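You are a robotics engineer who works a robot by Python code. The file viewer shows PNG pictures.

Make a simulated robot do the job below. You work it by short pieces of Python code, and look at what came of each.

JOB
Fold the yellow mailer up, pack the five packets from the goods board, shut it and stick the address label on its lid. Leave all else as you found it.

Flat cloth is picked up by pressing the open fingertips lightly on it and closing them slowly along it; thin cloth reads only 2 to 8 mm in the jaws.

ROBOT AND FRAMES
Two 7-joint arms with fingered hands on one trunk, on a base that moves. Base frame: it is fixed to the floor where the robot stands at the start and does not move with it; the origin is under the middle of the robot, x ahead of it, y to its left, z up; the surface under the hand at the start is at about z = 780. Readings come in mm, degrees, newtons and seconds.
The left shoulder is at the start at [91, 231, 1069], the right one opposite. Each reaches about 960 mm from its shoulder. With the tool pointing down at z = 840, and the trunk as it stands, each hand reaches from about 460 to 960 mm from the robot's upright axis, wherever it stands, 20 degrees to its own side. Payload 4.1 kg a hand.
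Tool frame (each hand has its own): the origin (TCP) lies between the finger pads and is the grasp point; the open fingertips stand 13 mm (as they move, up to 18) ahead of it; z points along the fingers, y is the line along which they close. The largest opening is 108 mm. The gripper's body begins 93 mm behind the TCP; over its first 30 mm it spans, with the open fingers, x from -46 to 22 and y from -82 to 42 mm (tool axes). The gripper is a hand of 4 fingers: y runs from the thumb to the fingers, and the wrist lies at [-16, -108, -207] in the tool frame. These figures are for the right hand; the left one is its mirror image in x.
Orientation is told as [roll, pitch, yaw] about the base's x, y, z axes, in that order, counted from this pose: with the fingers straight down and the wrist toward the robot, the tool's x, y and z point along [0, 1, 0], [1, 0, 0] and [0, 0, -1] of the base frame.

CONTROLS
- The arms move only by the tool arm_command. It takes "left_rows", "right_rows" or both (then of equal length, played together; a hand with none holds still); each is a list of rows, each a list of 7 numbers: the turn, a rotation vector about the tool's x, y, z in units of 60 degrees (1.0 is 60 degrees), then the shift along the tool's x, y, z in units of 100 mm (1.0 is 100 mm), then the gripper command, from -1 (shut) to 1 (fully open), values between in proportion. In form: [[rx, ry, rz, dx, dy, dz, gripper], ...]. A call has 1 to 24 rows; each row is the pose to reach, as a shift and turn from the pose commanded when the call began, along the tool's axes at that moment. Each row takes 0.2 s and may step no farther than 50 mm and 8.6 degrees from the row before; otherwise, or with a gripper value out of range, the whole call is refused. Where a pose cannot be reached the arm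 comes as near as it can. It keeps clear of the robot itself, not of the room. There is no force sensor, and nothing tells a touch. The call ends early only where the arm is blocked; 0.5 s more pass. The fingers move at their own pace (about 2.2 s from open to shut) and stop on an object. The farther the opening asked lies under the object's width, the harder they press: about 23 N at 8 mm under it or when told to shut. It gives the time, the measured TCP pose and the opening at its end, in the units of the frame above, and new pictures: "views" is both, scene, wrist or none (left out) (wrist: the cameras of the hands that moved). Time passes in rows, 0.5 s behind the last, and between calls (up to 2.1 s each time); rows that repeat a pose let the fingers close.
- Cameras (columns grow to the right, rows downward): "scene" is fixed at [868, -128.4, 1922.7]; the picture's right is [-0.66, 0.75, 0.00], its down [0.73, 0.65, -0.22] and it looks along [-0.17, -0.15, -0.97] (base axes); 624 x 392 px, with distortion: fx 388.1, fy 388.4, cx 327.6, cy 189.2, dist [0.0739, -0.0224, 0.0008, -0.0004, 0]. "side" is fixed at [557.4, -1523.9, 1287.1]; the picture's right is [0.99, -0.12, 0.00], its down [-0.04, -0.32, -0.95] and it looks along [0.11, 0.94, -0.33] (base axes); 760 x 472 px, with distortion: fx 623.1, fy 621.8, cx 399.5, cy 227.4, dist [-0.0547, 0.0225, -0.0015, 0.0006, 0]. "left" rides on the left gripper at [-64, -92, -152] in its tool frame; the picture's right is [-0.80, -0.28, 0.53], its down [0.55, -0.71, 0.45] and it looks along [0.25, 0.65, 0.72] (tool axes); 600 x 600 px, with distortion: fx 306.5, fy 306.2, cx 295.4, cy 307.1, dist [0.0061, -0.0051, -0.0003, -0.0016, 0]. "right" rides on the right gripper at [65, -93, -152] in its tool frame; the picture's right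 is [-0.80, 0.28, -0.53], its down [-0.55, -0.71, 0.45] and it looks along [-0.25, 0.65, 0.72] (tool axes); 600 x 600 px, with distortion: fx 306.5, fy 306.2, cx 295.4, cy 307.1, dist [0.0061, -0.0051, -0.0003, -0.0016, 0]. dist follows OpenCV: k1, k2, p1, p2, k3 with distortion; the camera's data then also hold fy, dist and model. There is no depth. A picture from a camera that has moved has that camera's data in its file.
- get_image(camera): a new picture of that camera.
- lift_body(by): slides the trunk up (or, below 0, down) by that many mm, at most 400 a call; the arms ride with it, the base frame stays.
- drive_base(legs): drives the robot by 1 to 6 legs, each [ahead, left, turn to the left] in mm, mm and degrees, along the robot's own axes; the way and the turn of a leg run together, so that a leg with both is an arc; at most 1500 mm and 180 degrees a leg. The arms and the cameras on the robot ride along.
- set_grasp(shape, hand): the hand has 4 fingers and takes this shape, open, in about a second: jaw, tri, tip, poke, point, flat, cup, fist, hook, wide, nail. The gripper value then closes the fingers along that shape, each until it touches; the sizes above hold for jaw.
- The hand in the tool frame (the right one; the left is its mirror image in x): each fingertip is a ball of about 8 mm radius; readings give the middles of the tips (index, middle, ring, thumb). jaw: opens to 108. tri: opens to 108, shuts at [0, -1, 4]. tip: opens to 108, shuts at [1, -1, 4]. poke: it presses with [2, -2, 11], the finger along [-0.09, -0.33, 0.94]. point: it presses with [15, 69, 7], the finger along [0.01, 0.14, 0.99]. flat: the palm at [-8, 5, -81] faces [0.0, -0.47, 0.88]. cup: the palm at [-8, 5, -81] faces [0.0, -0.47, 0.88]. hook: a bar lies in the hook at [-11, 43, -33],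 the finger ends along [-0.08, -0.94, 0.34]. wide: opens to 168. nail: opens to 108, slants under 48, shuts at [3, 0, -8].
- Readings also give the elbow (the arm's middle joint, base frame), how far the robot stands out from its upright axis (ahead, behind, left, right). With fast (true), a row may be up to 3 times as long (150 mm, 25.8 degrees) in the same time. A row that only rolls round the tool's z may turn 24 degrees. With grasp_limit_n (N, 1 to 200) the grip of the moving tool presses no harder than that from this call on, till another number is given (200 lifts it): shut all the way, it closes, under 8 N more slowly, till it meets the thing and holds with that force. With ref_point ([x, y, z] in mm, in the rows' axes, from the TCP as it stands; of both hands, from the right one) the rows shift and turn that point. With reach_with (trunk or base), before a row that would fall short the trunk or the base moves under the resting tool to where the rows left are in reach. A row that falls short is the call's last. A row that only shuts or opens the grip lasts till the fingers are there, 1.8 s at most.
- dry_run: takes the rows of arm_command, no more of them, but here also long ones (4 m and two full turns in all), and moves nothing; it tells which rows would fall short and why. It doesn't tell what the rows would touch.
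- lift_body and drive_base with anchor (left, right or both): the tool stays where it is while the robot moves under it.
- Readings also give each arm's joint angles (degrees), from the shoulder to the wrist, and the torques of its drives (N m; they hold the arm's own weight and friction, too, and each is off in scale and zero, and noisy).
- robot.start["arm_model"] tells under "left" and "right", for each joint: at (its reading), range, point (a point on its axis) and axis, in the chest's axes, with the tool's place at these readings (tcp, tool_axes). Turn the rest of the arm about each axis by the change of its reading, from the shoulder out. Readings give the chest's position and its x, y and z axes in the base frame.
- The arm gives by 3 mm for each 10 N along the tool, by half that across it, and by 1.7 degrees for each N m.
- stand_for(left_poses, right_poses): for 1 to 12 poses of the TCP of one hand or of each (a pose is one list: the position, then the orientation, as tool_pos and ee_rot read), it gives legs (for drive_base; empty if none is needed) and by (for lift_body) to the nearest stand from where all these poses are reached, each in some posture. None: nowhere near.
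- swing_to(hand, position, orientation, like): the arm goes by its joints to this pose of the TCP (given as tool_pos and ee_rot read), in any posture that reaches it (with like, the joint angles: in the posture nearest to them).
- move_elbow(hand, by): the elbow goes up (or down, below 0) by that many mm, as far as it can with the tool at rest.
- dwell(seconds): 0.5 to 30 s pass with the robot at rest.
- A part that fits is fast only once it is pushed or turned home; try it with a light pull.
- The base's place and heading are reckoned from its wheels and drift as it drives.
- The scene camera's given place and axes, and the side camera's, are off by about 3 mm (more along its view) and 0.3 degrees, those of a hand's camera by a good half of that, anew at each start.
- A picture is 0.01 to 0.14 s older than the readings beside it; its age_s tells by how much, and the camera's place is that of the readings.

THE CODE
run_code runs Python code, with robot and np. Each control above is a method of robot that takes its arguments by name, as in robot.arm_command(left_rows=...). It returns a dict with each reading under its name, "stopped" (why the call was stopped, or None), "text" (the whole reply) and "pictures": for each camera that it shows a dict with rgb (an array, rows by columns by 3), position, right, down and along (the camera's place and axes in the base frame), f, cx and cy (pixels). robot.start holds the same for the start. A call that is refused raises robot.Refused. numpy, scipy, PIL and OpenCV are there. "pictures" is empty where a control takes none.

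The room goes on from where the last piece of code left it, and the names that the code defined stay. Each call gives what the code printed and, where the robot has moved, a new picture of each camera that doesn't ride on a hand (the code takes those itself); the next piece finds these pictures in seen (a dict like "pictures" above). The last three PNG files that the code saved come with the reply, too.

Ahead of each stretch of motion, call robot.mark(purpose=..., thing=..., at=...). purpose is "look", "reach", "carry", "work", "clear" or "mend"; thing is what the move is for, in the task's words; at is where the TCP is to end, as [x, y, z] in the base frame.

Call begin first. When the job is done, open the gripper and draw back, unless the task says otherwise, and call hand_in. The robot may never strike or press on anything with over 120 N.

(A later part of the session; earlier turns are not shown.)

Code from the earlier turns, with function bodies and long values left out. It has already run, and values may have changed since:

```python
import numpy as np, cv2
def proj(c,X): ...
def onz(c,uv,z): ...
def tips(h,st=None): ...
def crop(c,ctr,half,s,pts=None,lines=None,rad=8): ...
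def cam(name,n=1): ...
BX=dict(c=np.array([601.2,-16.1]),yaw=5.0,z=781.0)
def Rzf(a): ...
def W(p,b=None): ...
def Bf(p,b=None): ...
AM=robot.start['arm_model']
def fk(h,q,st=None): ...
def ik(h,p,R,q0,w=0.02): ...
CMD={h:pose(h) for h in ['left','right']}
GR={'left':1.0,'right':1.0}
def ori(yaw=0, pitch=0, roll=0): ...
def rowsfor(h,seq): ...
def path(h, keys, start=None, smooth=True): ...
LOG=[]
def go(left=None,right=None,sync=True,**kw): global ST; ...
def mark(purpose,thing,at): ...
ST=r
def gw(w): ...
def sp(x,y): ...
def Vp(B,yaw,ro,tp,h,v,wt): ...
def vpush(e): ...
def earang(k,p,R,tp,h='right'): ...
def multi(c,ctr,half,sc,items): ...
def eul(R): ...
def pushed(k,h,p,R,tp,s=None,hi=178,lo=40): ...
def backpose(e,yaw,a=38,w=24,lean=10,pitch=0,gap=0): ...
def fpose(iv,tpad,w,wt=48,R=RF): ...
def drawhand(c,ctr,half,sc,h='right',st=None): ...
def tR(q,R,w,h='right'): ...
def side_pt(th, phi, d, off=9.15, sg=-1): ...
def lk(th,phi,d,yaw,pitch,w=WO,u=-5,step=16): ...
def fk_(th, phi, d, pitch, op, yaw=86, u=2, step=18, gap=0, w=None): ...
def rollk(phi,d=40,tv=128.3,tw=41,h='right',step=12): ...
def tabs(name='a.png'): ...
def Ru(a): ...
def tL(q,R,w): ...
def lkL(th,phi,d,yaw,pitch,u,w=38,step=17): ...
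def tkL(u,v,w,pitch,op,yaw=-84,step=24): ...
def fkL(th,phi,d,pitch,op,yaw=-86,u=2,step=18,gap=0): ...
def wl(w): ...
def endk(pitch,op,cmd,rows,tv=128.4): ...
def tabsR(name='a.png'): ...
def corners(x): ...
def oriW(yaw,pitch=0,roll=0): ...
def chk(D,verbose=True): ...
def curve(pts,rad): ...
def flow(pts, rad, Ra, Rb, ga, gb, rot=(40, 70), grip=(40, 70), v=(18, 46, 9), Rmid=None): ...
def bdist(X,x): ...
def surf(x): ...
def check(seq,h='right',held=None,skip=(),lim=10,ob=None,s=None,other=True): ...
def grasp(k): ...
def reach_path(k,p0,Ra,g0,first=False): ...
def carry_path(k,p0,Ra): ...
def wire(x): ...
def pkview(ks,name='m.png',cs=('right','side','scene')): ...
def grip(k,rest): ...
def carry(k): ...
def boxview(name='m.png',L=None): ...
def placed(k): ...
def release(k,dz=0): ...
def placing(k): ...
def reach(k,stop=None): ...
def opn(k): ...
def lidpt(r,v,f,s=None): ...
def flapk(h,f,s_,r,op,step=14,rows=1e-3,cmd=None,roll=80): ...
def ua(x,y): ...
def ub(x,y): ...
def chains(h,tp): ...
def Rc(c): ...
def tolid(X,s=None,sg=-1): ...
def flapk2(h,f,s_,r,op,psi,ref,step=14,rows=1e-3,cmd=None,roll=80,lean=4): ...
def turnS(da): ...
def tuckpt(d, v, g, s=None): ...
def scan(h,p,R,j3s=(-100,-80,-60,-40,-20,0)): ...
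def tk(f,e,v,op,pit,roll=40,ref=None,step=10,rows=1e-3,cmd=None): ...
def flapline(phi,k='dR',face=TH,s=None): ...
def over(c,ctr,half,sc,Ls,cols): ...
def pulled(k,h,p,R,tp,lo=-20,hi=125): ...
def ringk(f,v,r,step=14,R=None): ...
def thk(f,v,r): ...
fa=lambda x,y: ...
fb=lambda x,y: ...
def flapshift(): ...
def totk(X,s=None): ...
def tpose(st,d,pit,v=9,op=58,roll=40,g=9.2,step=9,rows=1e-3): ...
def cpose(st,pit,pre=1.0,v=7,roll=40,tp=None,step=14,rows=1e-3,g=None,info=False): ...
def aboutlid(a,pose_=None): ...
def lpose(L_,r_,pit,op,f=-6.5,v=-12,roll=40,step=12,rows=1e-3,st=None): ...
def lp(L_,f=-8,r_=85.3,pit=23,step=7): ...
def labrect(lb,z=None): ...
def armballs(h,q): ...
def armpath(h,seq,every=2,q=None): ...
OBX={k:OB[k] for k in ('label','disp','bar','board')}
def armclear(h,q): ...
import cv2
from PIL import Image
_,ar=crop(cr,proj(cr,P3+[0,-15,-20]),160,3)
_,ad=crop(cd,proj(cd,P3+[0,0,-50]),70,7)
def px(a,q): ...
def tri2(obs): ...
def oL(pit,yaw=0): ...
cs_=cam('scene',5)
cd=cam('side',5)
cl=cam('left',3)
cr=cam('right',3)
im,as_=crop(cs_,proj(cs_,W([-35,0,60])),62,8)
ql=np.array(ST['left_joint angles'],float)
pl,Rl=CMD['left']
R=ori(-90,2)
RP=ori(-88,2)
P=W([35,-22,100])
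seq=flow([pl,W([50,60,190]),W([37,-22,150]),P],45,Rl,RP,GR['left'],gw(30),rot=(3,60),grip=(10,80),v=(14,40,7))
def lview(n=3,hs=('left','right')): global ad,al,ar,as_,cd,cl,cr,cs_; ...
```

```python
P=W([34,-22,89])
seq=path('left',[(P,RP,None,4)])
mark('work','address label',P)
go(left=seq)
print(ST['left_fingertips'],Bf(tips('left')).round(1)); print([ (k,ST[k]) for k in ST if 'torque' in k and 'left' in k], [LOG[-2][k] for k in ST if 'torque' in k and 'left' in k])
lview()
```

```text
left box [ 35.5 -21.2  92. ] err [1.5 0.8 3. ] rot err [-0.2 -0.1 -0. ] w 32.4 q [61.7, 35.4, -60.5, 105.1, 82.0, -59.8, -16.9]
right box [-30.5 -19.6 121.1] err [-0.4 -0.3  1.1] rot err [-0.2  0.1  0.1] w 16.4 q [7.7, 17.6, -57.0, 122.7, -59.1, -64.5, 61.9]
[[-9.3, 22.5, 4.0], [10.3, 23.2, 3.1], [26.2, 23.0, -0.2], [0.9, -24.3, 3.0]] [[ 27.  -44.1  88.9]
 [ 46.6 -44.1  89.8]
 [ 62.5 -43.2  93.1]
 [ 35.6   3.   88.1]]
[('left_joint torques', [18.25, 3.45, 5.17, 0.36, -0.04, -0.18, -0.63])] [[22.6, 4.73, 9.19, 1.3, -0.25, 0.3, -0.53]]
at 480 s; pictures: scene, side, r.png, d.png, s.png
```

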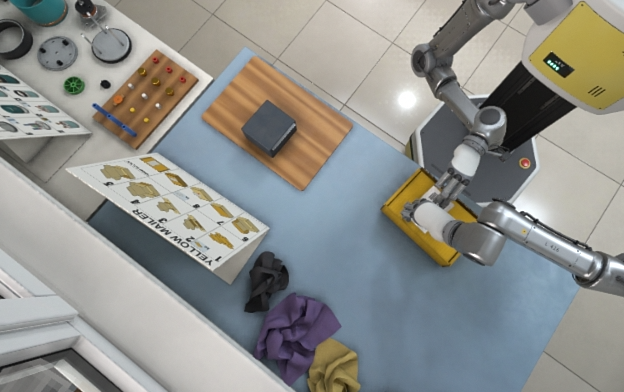

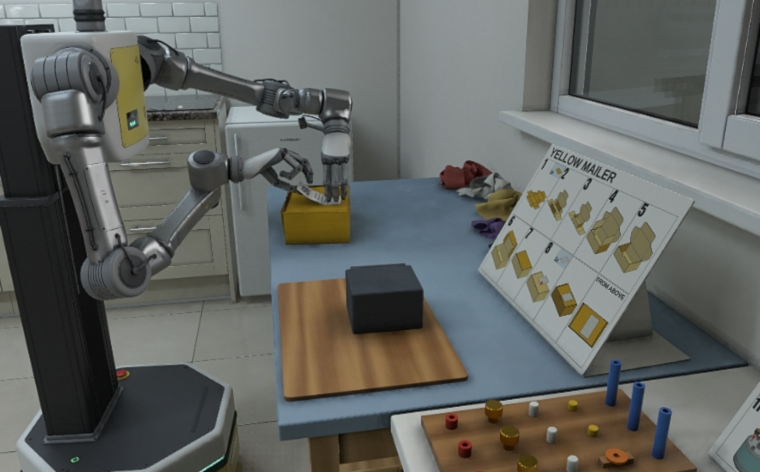

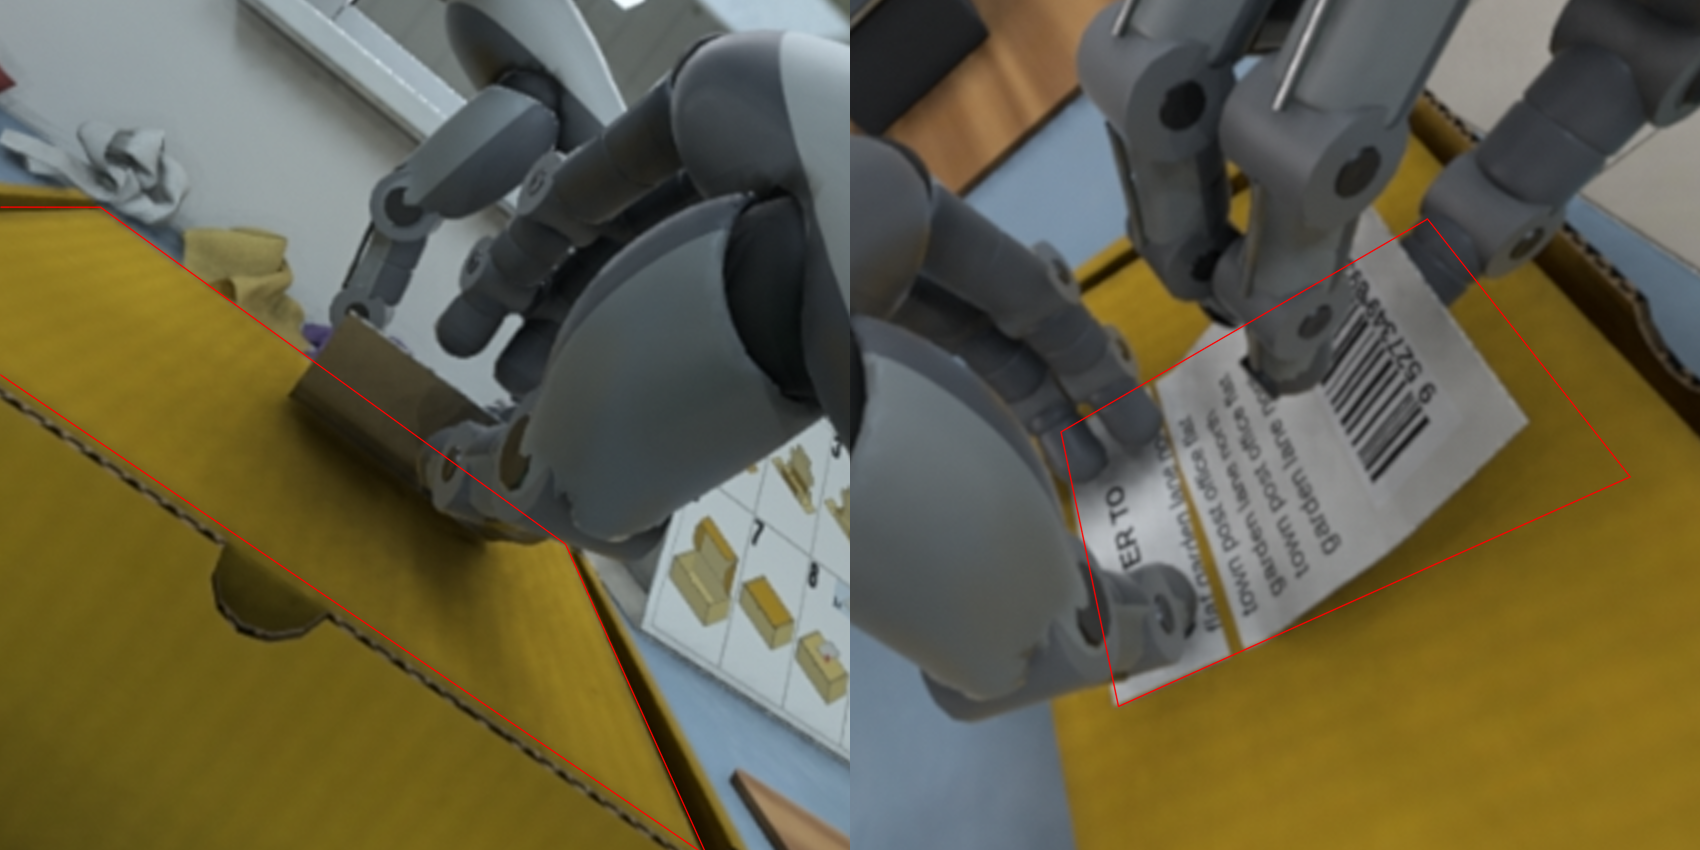

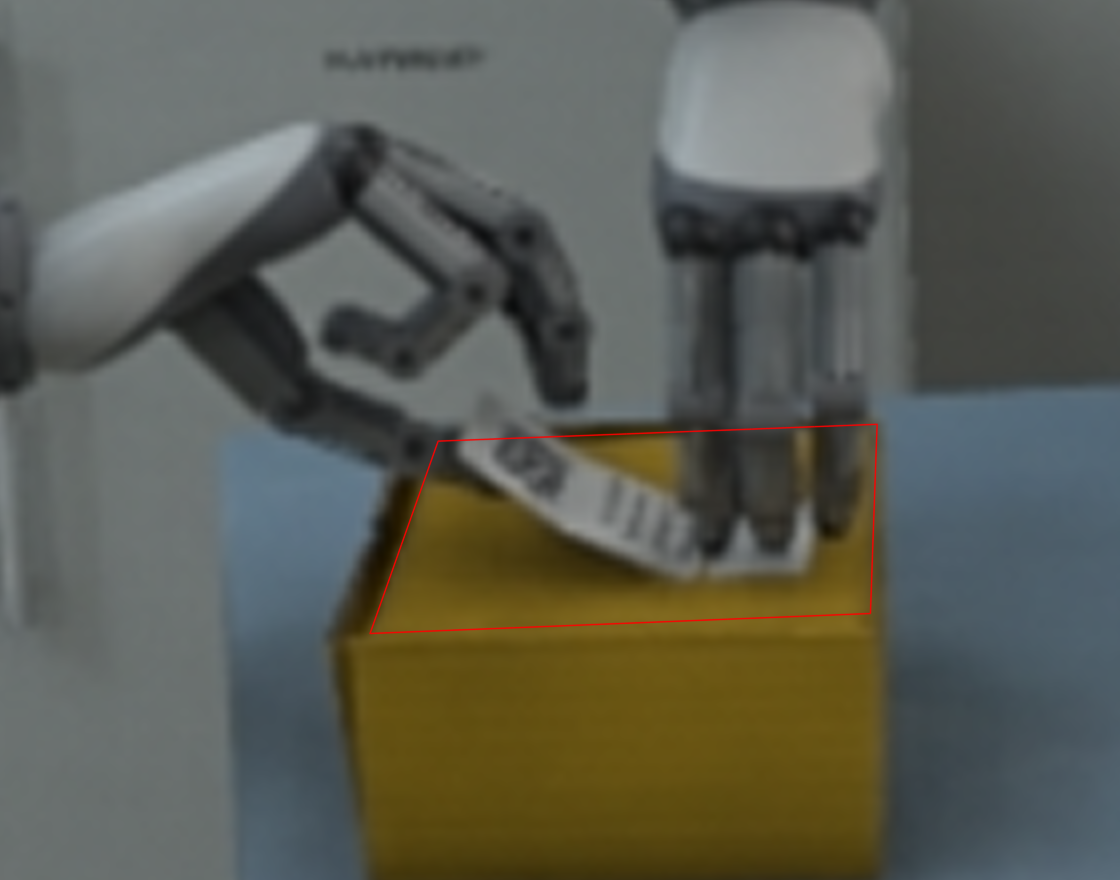

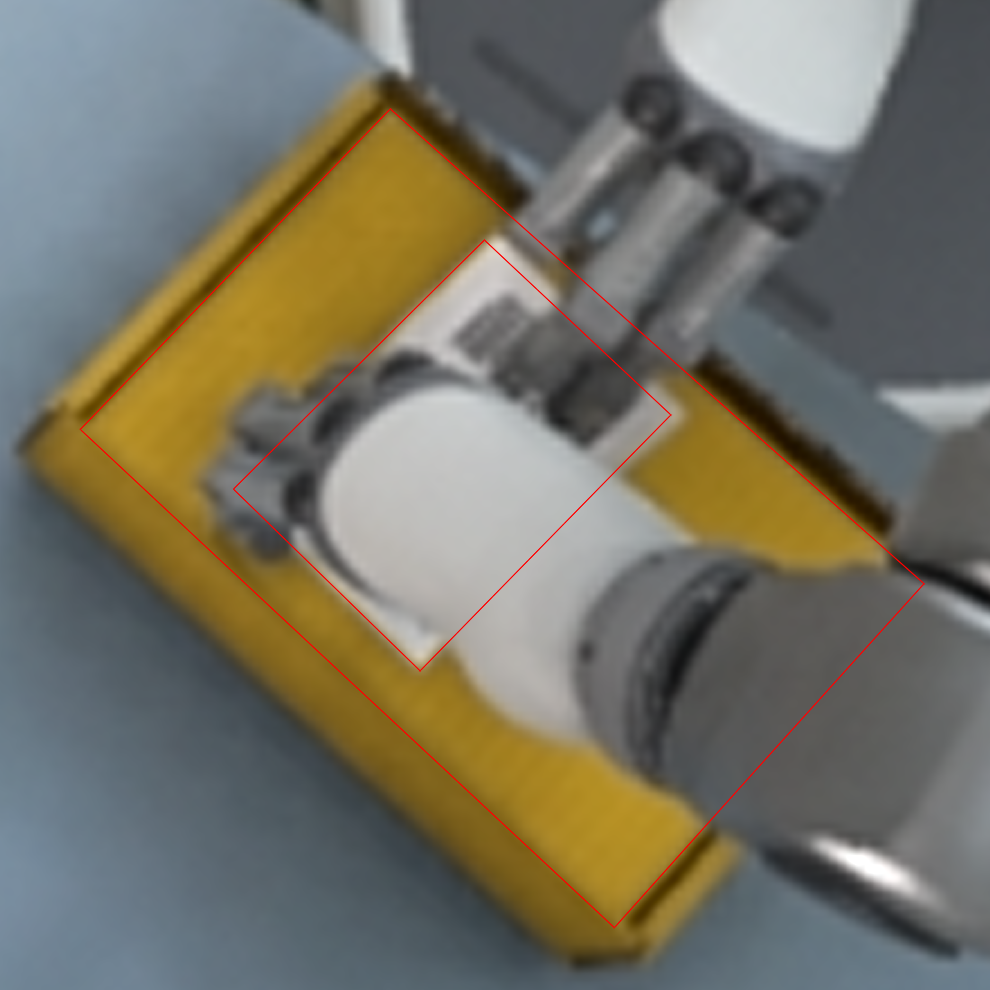

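```python
pr,Rr0=CMD['right']; b0=Bf(pr)
keys=[(W(b0+[-8,0,-5]),Rr0,None,5),(W(b0+[-21,0,-8]),Rr0,None,4)]
seq=path('right',keys)
print(check(seq,'right',lim=14,ob=OBX))
mark('mend','address label',keys[-1][0])
go(right=seq)
print(ST['right_fingertips'],Bf(tips('right')).round(1))
lview()
```

```text
{'F': (12.3, 5, 'thumb2.2'), 'L': (13.0, 5, 'thumb3.0')}
left box [ 34.1 -22.8  92.1] err [ 0.1 -0.8  3.1] rot err [ 0.  -0.  -0.1] w 30.8 q [61.7, 35.2, -60.7, 104.9, 81.9, -59.8, -16.9]
right box [-50.4 -18.2 114.5] err [0.7 1.1 2.5] rot err [-0.2  0.1  0.1] w 15.4 q [5.3, 18.0, -58.9, 123.2, -62.3, -64.5, 63.2]
[[9.2, 15.1, 4.1], [-9.4, 14.7, 3.3], [-27.1, -7.2, -59.6], [0.1, -15.7, 2.9]] [[-38.9  -6.9 122.8]
 [-37.4 -25.4 124.2]
 [-97.  -49.5 149. ]
 [-58.1 -20.  100.7]]
at 482 s; pictures: scene, side, r.png, d.png, s.png
```

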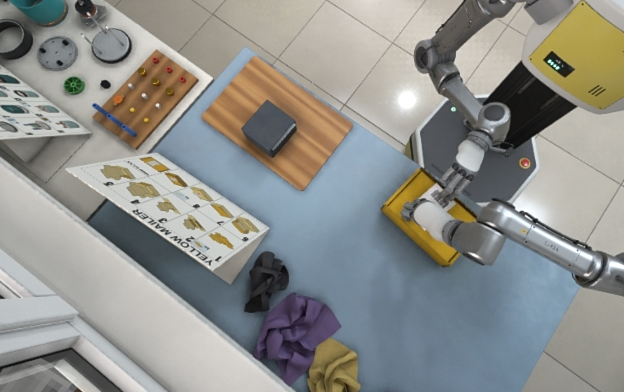

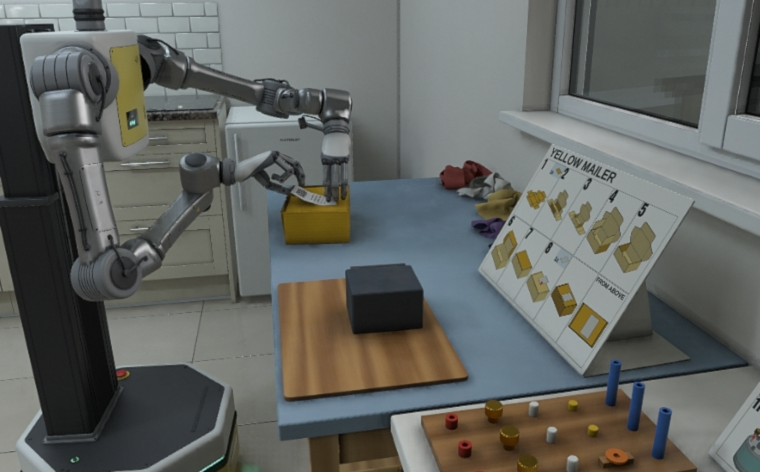

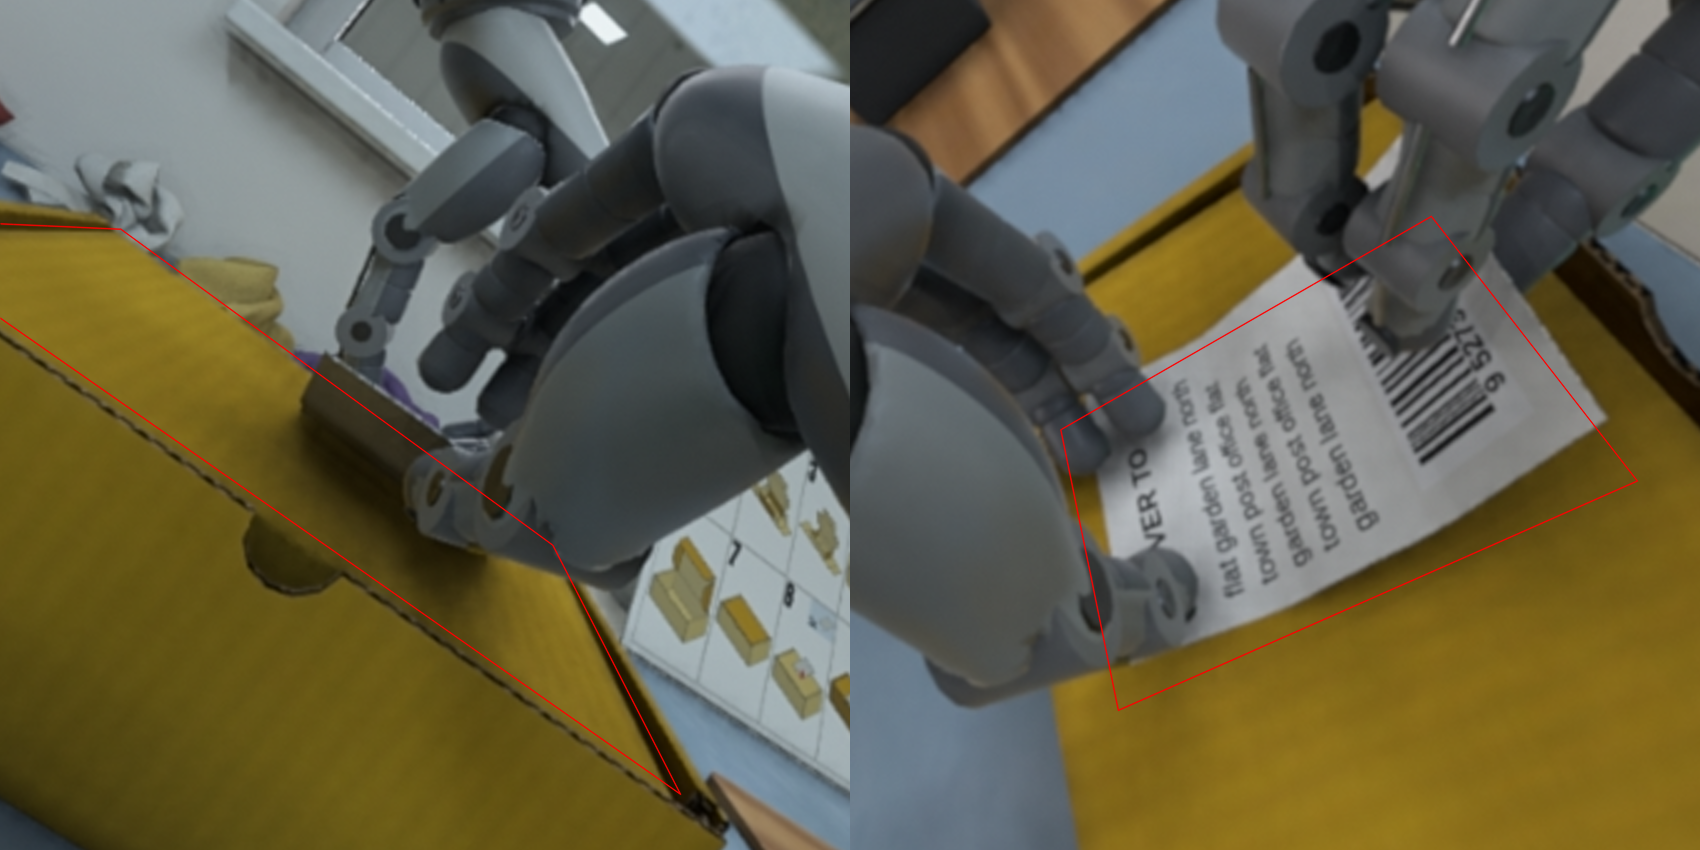

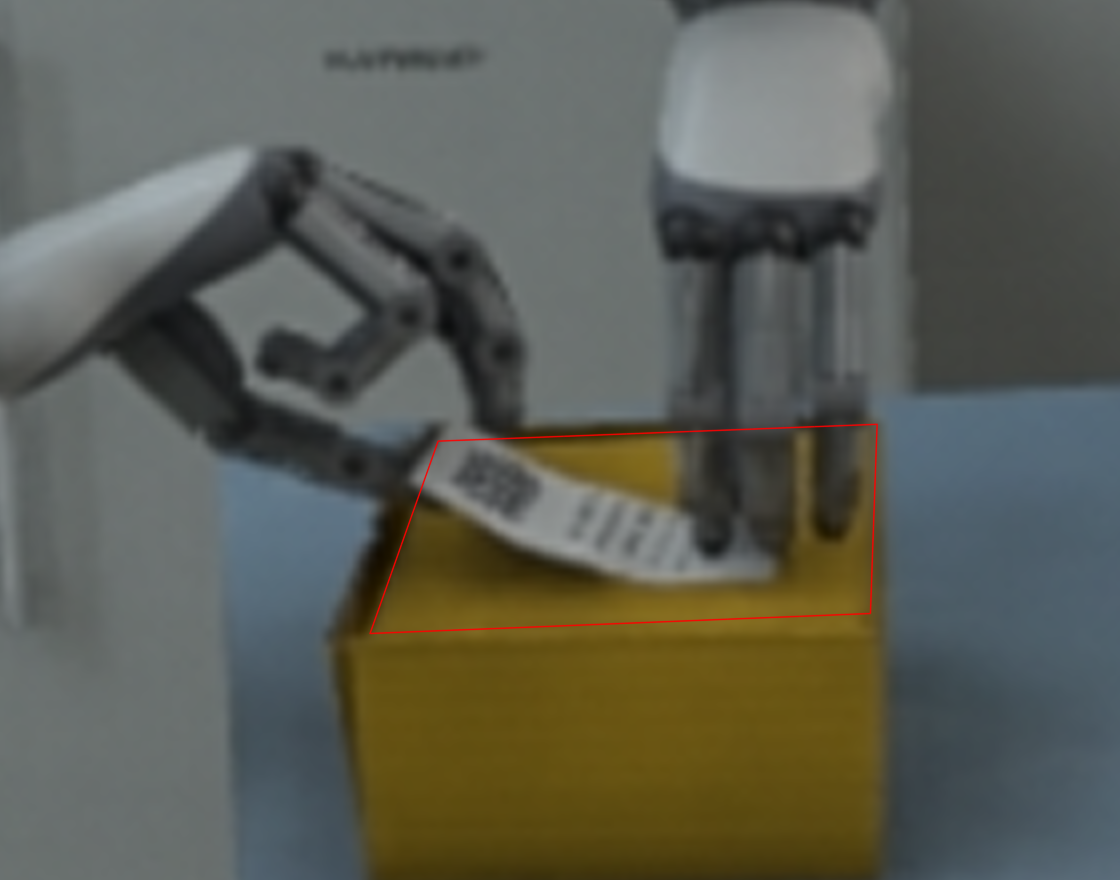

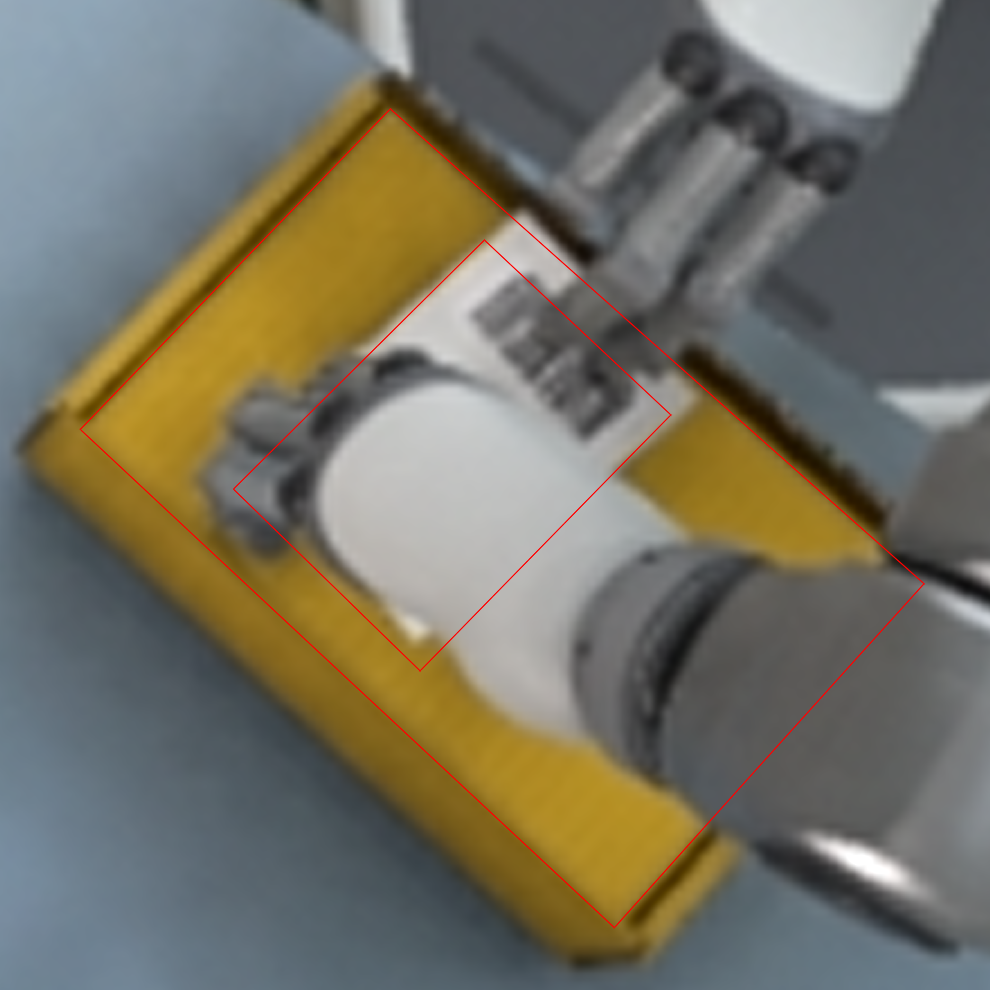

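```python
cl=cam('left',6); cr=cam('right',6); cd=cam('side',6); cs_=cam('scene',6)
th=tips('right')[3]
a,ar=crop(cr,proj(cr,th+[8,10,5]),60,8,pts=[th]); b,al=crop(cl,proj(cl,th+[5,12,8]),70,960/140,pts=[th])
Image.fromarray(np.hstack([a,b]).astype(np.uint8)).save('r.png')
im,ad=crop(cd,proj(cd,th+[20,0,0]),(36,24),20,pts=[th]); Image.fromarray(im.astype(np.uint8)).save('d.png')
Image.fromarray(cv2.resize(cl['rgb'].astype(np.uint8),None,fx=2,fy=2,interpolation=cv2.INTER_CUBIC)).save('l.png')
def Fest(h,r,r0):
    q=np.array(r[h+'_joint angles'],float); p_,R_,P,A=fk(h,q); J=np.array([np.cross(A[i],(p_-P[i])/1000) for i in range(7)])
    dt=np.array(r[h+'_joint torques'])-np.array(r0[h+'_joint torques'])
    return (-np.linalg.lstsq(J,dt,rcond=None)[0]@Rzf(BX['yaw'])).round(1)
L_=[r for r in LOG if 'right_joint torques' in r][-8:]
for r in L_: print(round(r['time'],1) if 'time' in r else '',r['right_joint torques'],r['right_gripper_width'],Fest('right',r,L_[2]),Fest('left',r,L_[-3]))
```

```text
464.1 [21.01, 8.53, 4.57, 7.01, -1.03, 0.21, 0.04] 1.1 [-17.1  12.5 -13.1] [ 35.5 -24.   -6.5]
468.4 [11.1, -0.57, 4.96, 8.55, -0.78, 0.15, 0.03] 1.9 [-4.9 -0.9 -1.3] [ 34.8 -23.5  -6.4]
470.9 [9.07, -1.16, 4.14, 8.86, -0.86, 0.26, 0.02] 1.9 [0. 0. 0.] [ 34.2 -23.1  -5.3]
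472.1 [8.82, 0.66, 5.48, 8.44, -0.97, -0.1, -0.05] 16.9 [-0.9  3.4  0.2] [ 34.7 -22.7  -6.3]
473.8 [9.07, -0.93, 4.16, 8.32, -1.06, 0.63, -0.03] 18.3 [-1.1 -0.4  0.7] [ 32.3 -22.8  -5.2]
478.8 [8.42, -0.47, 3.6, 8.53, -1.12, 0.38, -0.05] 16.4 [1.5 0.7 0.9] [0. 0. 0.]
479.6 [7.8, -0.75, 3.8, 8.05, -1.24, 0.59, 0.07] 16.4 [1.2 0.5 1.7] [-0.3  2.5  9.8]
482.4 [6.91, -1.55, 3.51, 8.72, -1.27, 0.48, 0.02] 15.4 [4.5 1.  1. ] [-0.8 -1.8  8.4]
at 482 s; pictures: r.png, d.png, l.png
```

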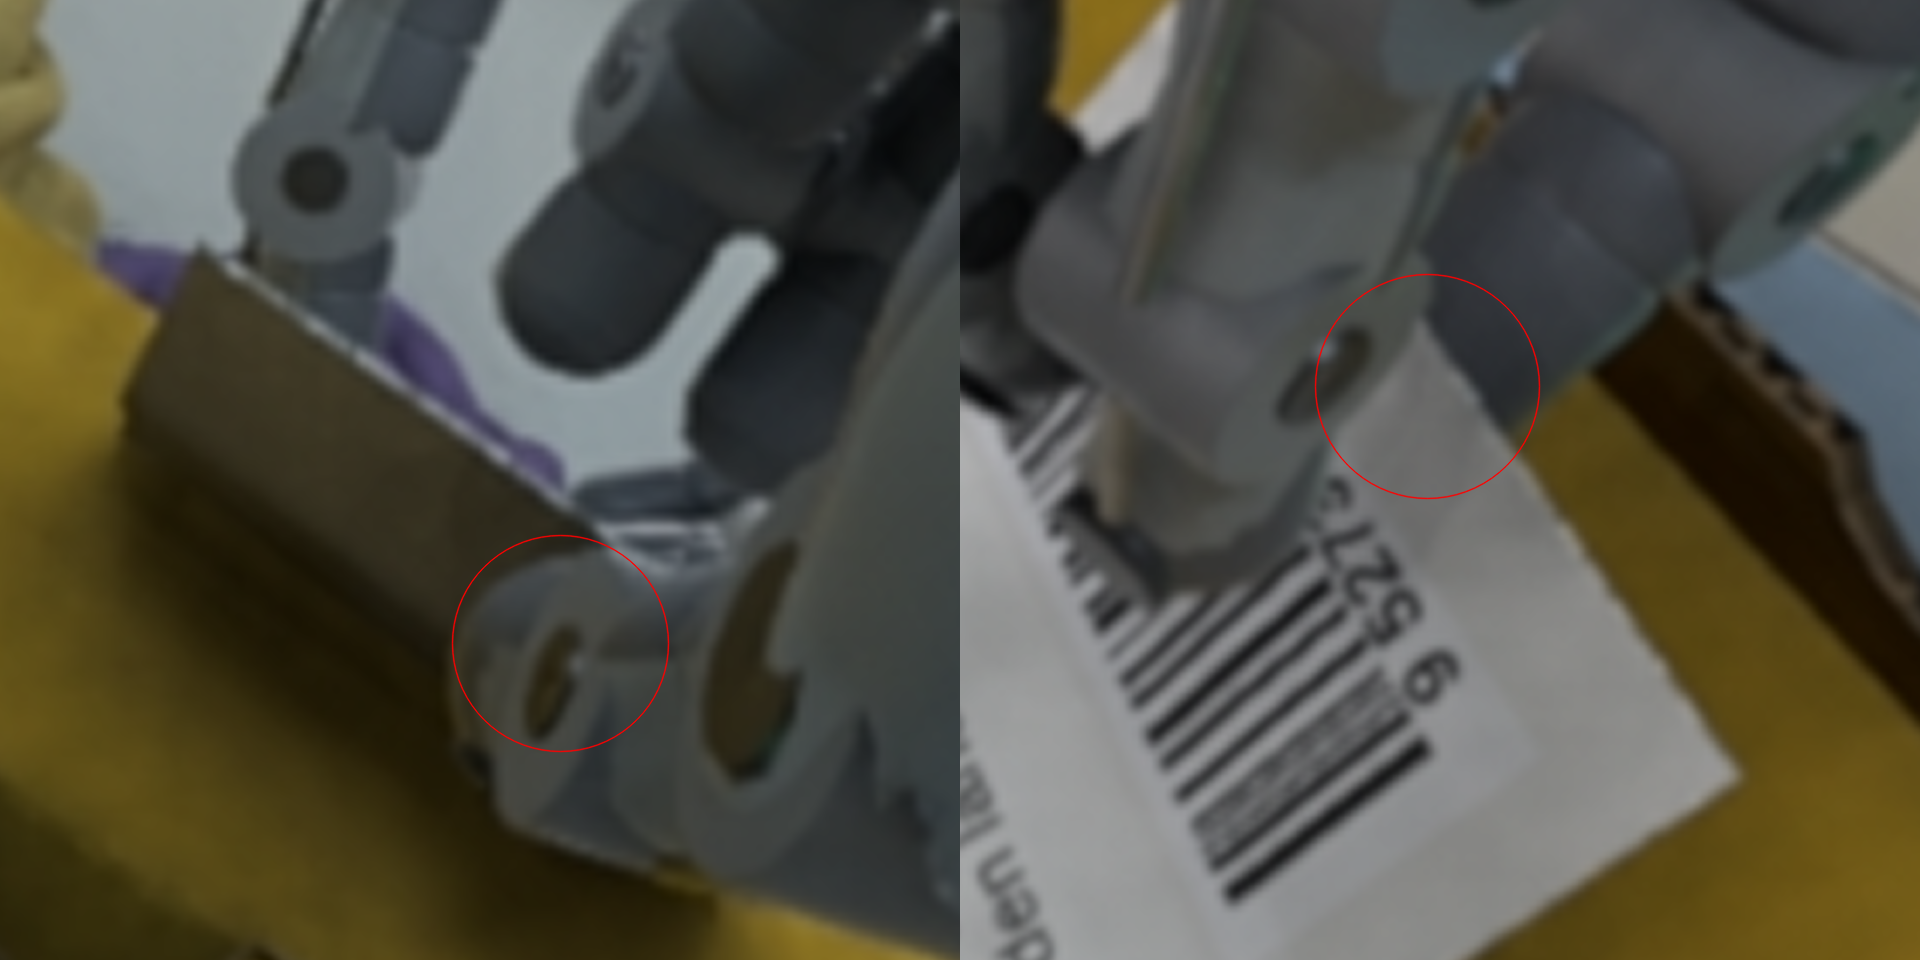

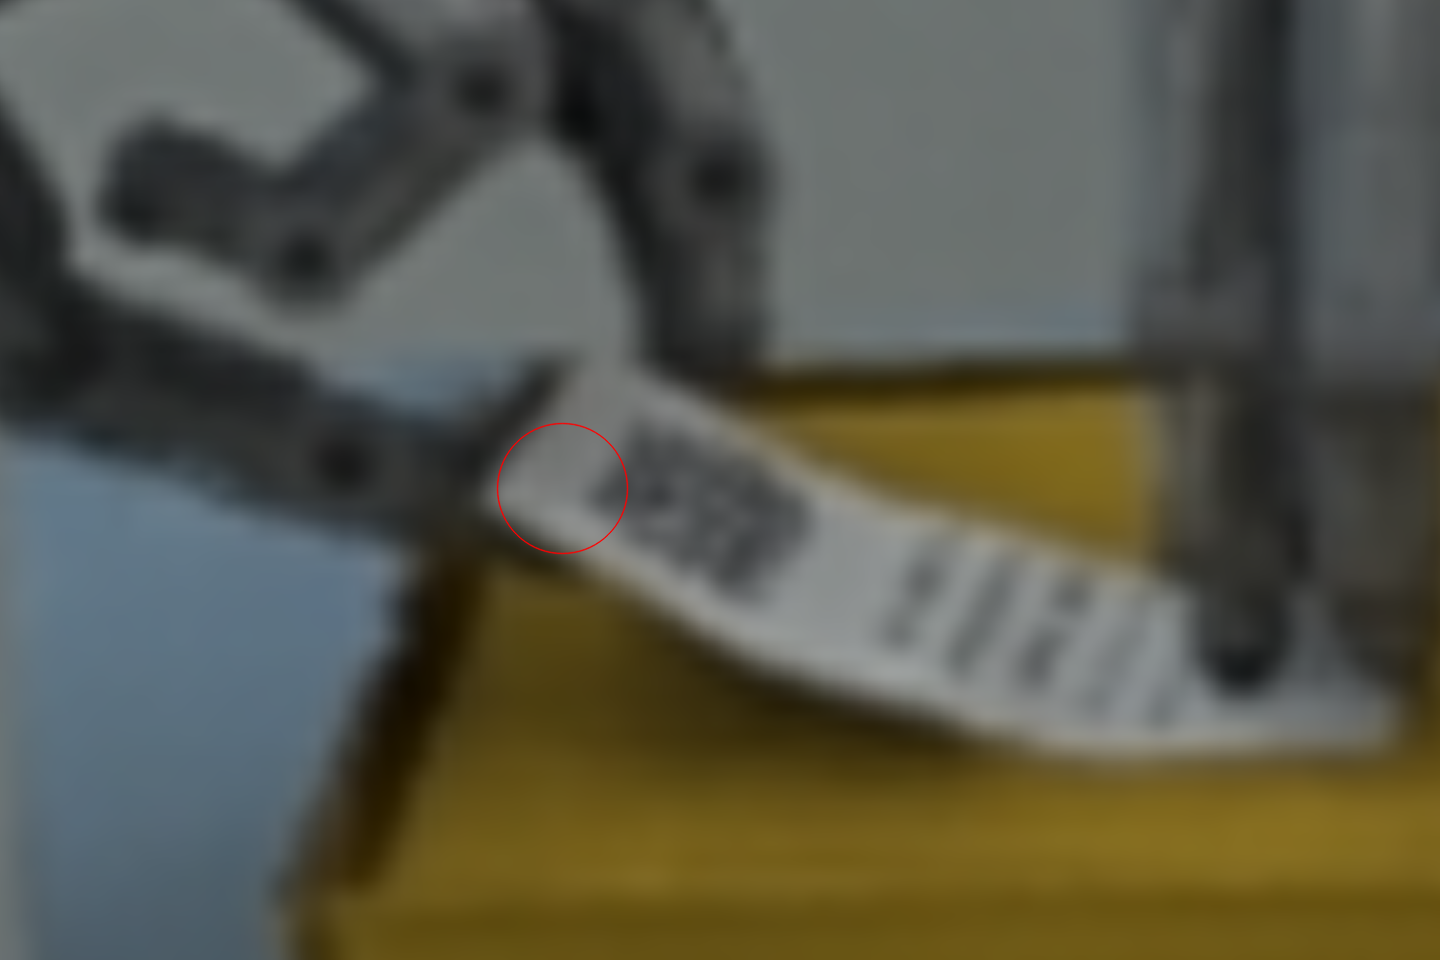

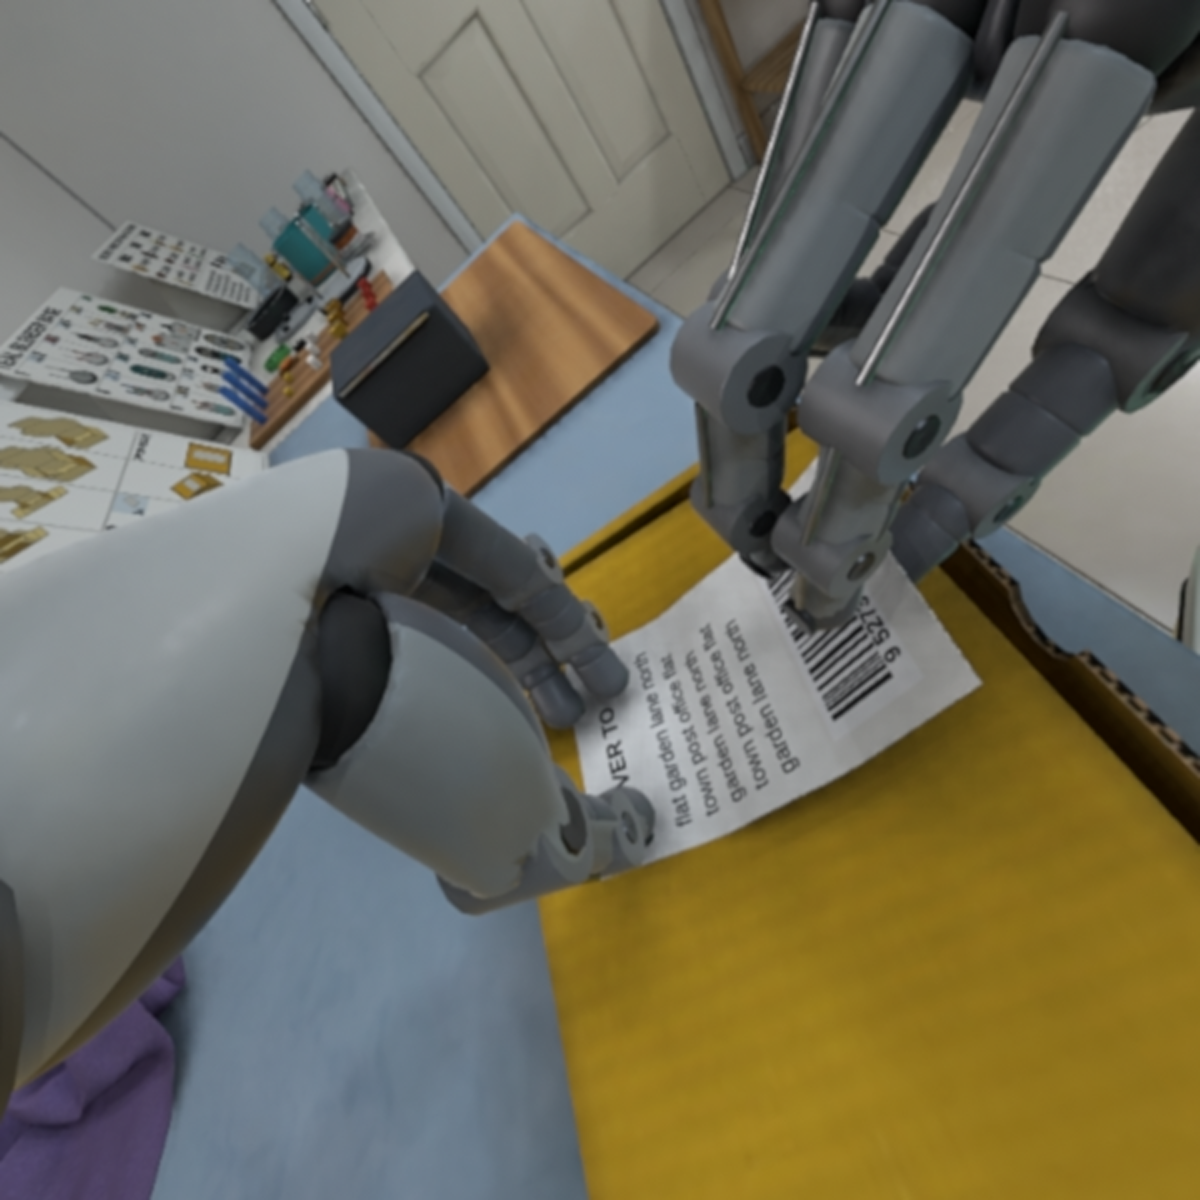

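```python
cs2,as_=crop(cs_,proj(cs_,W([0,0,80])),55,9)
X,e=tri2([(cl,np.array([981,685])/2-.25),(cr,px(ar,(200,243)))]); Np=X; print('near+',Bf(X).round(1),e)
X,e=tri2([(cs_,px(as_,(518,210))),(cd,px(ad,(483,492)))]); Nm=X; print('near-',Bf(X).round(1),e)
X,e=tri2([(cl,np.array([840,777])/2-.25),(cr,px(ar,(122,410)))]); Hp=X; print('hinge+',Bf(X).round(1),e)
for n,c,q in (('far+ scene',cs_,px(as_,(414,643))),('far+ left',cl,np.array([604,880])/2-.25),('far edge left',cl,np.array([574,728])/2-.25),('left edge',cl,np.array([690,849])/2-.25),('right edge',cl,np.array([612,642])/2-.25),('far- side',cd,px(ad,(1402,745)))):
    print(n,Bf(onz(c,q,781+81)).round(1))
print('thumb',Bf(th).round(1))
ea=(Np-Nm)/np.linalg.norm(Np-Nm); eb=(Hp-Np); eb-=ea*(eb@ea); eb/=np.linalg.norm(eb); en=np.cross(eb,ea)
print('thumb in label frame: from end',(th-Np)@eb,'normal',(th-Np)@en,'across',(th-(Np+Nm)/2)@ea,'slope',np.degrees(np.arcsin(-eb[2])))
```

```text
near+ [-55.6  18.5 108.3] [0.2, 0.2]
near- [-63.1 -57.7 110.6] [0.4, 0.4]
hinge+ [-21.9  14.7  87.8] [0.1, 0.1]
far+ scene [50.8  9.5 81. ]
far+ left [49.4  8.7 81. ]
far edge left [ 46.4 -41.2  81. ]
left edge [22.1 11.6 81. ]
right edge [ 23.5 -64.3  81. ]
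far- side [ 45.  -71.2  81. ]
thumb [-58.1 -20.  100.7]
thumb in label frame: from end 5.602659440596125 normal -6.8795582253545495 across 0.012762661450786765 slope 31.129069388173708
at 482 s; pictures: none, as the robot has not moved
```

```python
pr,Rr0=CMD['right']; b0=Bf(pr)
keys=[(W(b0+[2,-9,0]),Rr0,None,3)]
seq=path('right',keys)
mark('mend','address label',keys[-1][0])
go(right=seq)
def lab():
    global cl,cr,cd,cs_,ar,ad,as_
    cl=cam('left',4); cr=cam('right',4); cd=cam('side',4); cs_=cam('scene',4); th=tips('right')[3]
    ld=np.array([W([u,v,79.0+u/50]) for u,v in ((73,107),(73,-107),(-72,-107),(-72,107),(73,107))])
    a,ar=crop(cr,proj(cr,th+[8,10,5]),80,5,pts=[th]); b,as_=crop(cs_,proj(cs_,W([0,0,80])),50,8,lines=[ld])
    Image.fromarray(np.hstack([a,b]).astype(np.uint8)).save('r.png')
    im,ad=crop(cd,proj(cd,W([-20,-21,100])),(48,30),15,pts=[th]); Image.fromarray(im.astype(np.uint8)).save('d.png')
    Image.fromarray(cv2.resize(cl['rgb'].astype(np.uint8),None,fx=2,fy=2,interpolation=cv2.INTER_CUBIC)).save('l.png')
    print('right tips',Bf(tips('right')).round(1).tolist()); print('left tips',Bf(tips('left')).round(1).tolist())
lab()
```

```text
left box [ 35.1 -22.8  92.8] err [ 1.1 -0.8  3.8] rot err [ 0.  -0.  -0.1] w 30.3 q [61.7, 35.2, -60.7, 104.9, 81.9, -59.8, -16.9]
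right box [-49.6 -31.2 113.1] err [-0.5 -2.8  1.1] rot err [-0.1  0.1  0.2] w 15.4 q [4.8, 19.3, -58.1, 123.9, -61.7, -63.7, 63.6]
right tips [[-38.1, -19.9, 121.4], [-36.5, -38.4, 122.7], [-96.1, -62.5, 147.6], [-57.3, -32.9, 99.3]]
left tips [[26.5, -45.7, 89.6], [46.1, -45.7, 90.5], [62.0, -44.9, 93.8], [36.1, 0.1, 88.9]]
at 484 s; pictures: scene, side, r.png, d.png, l.png
```

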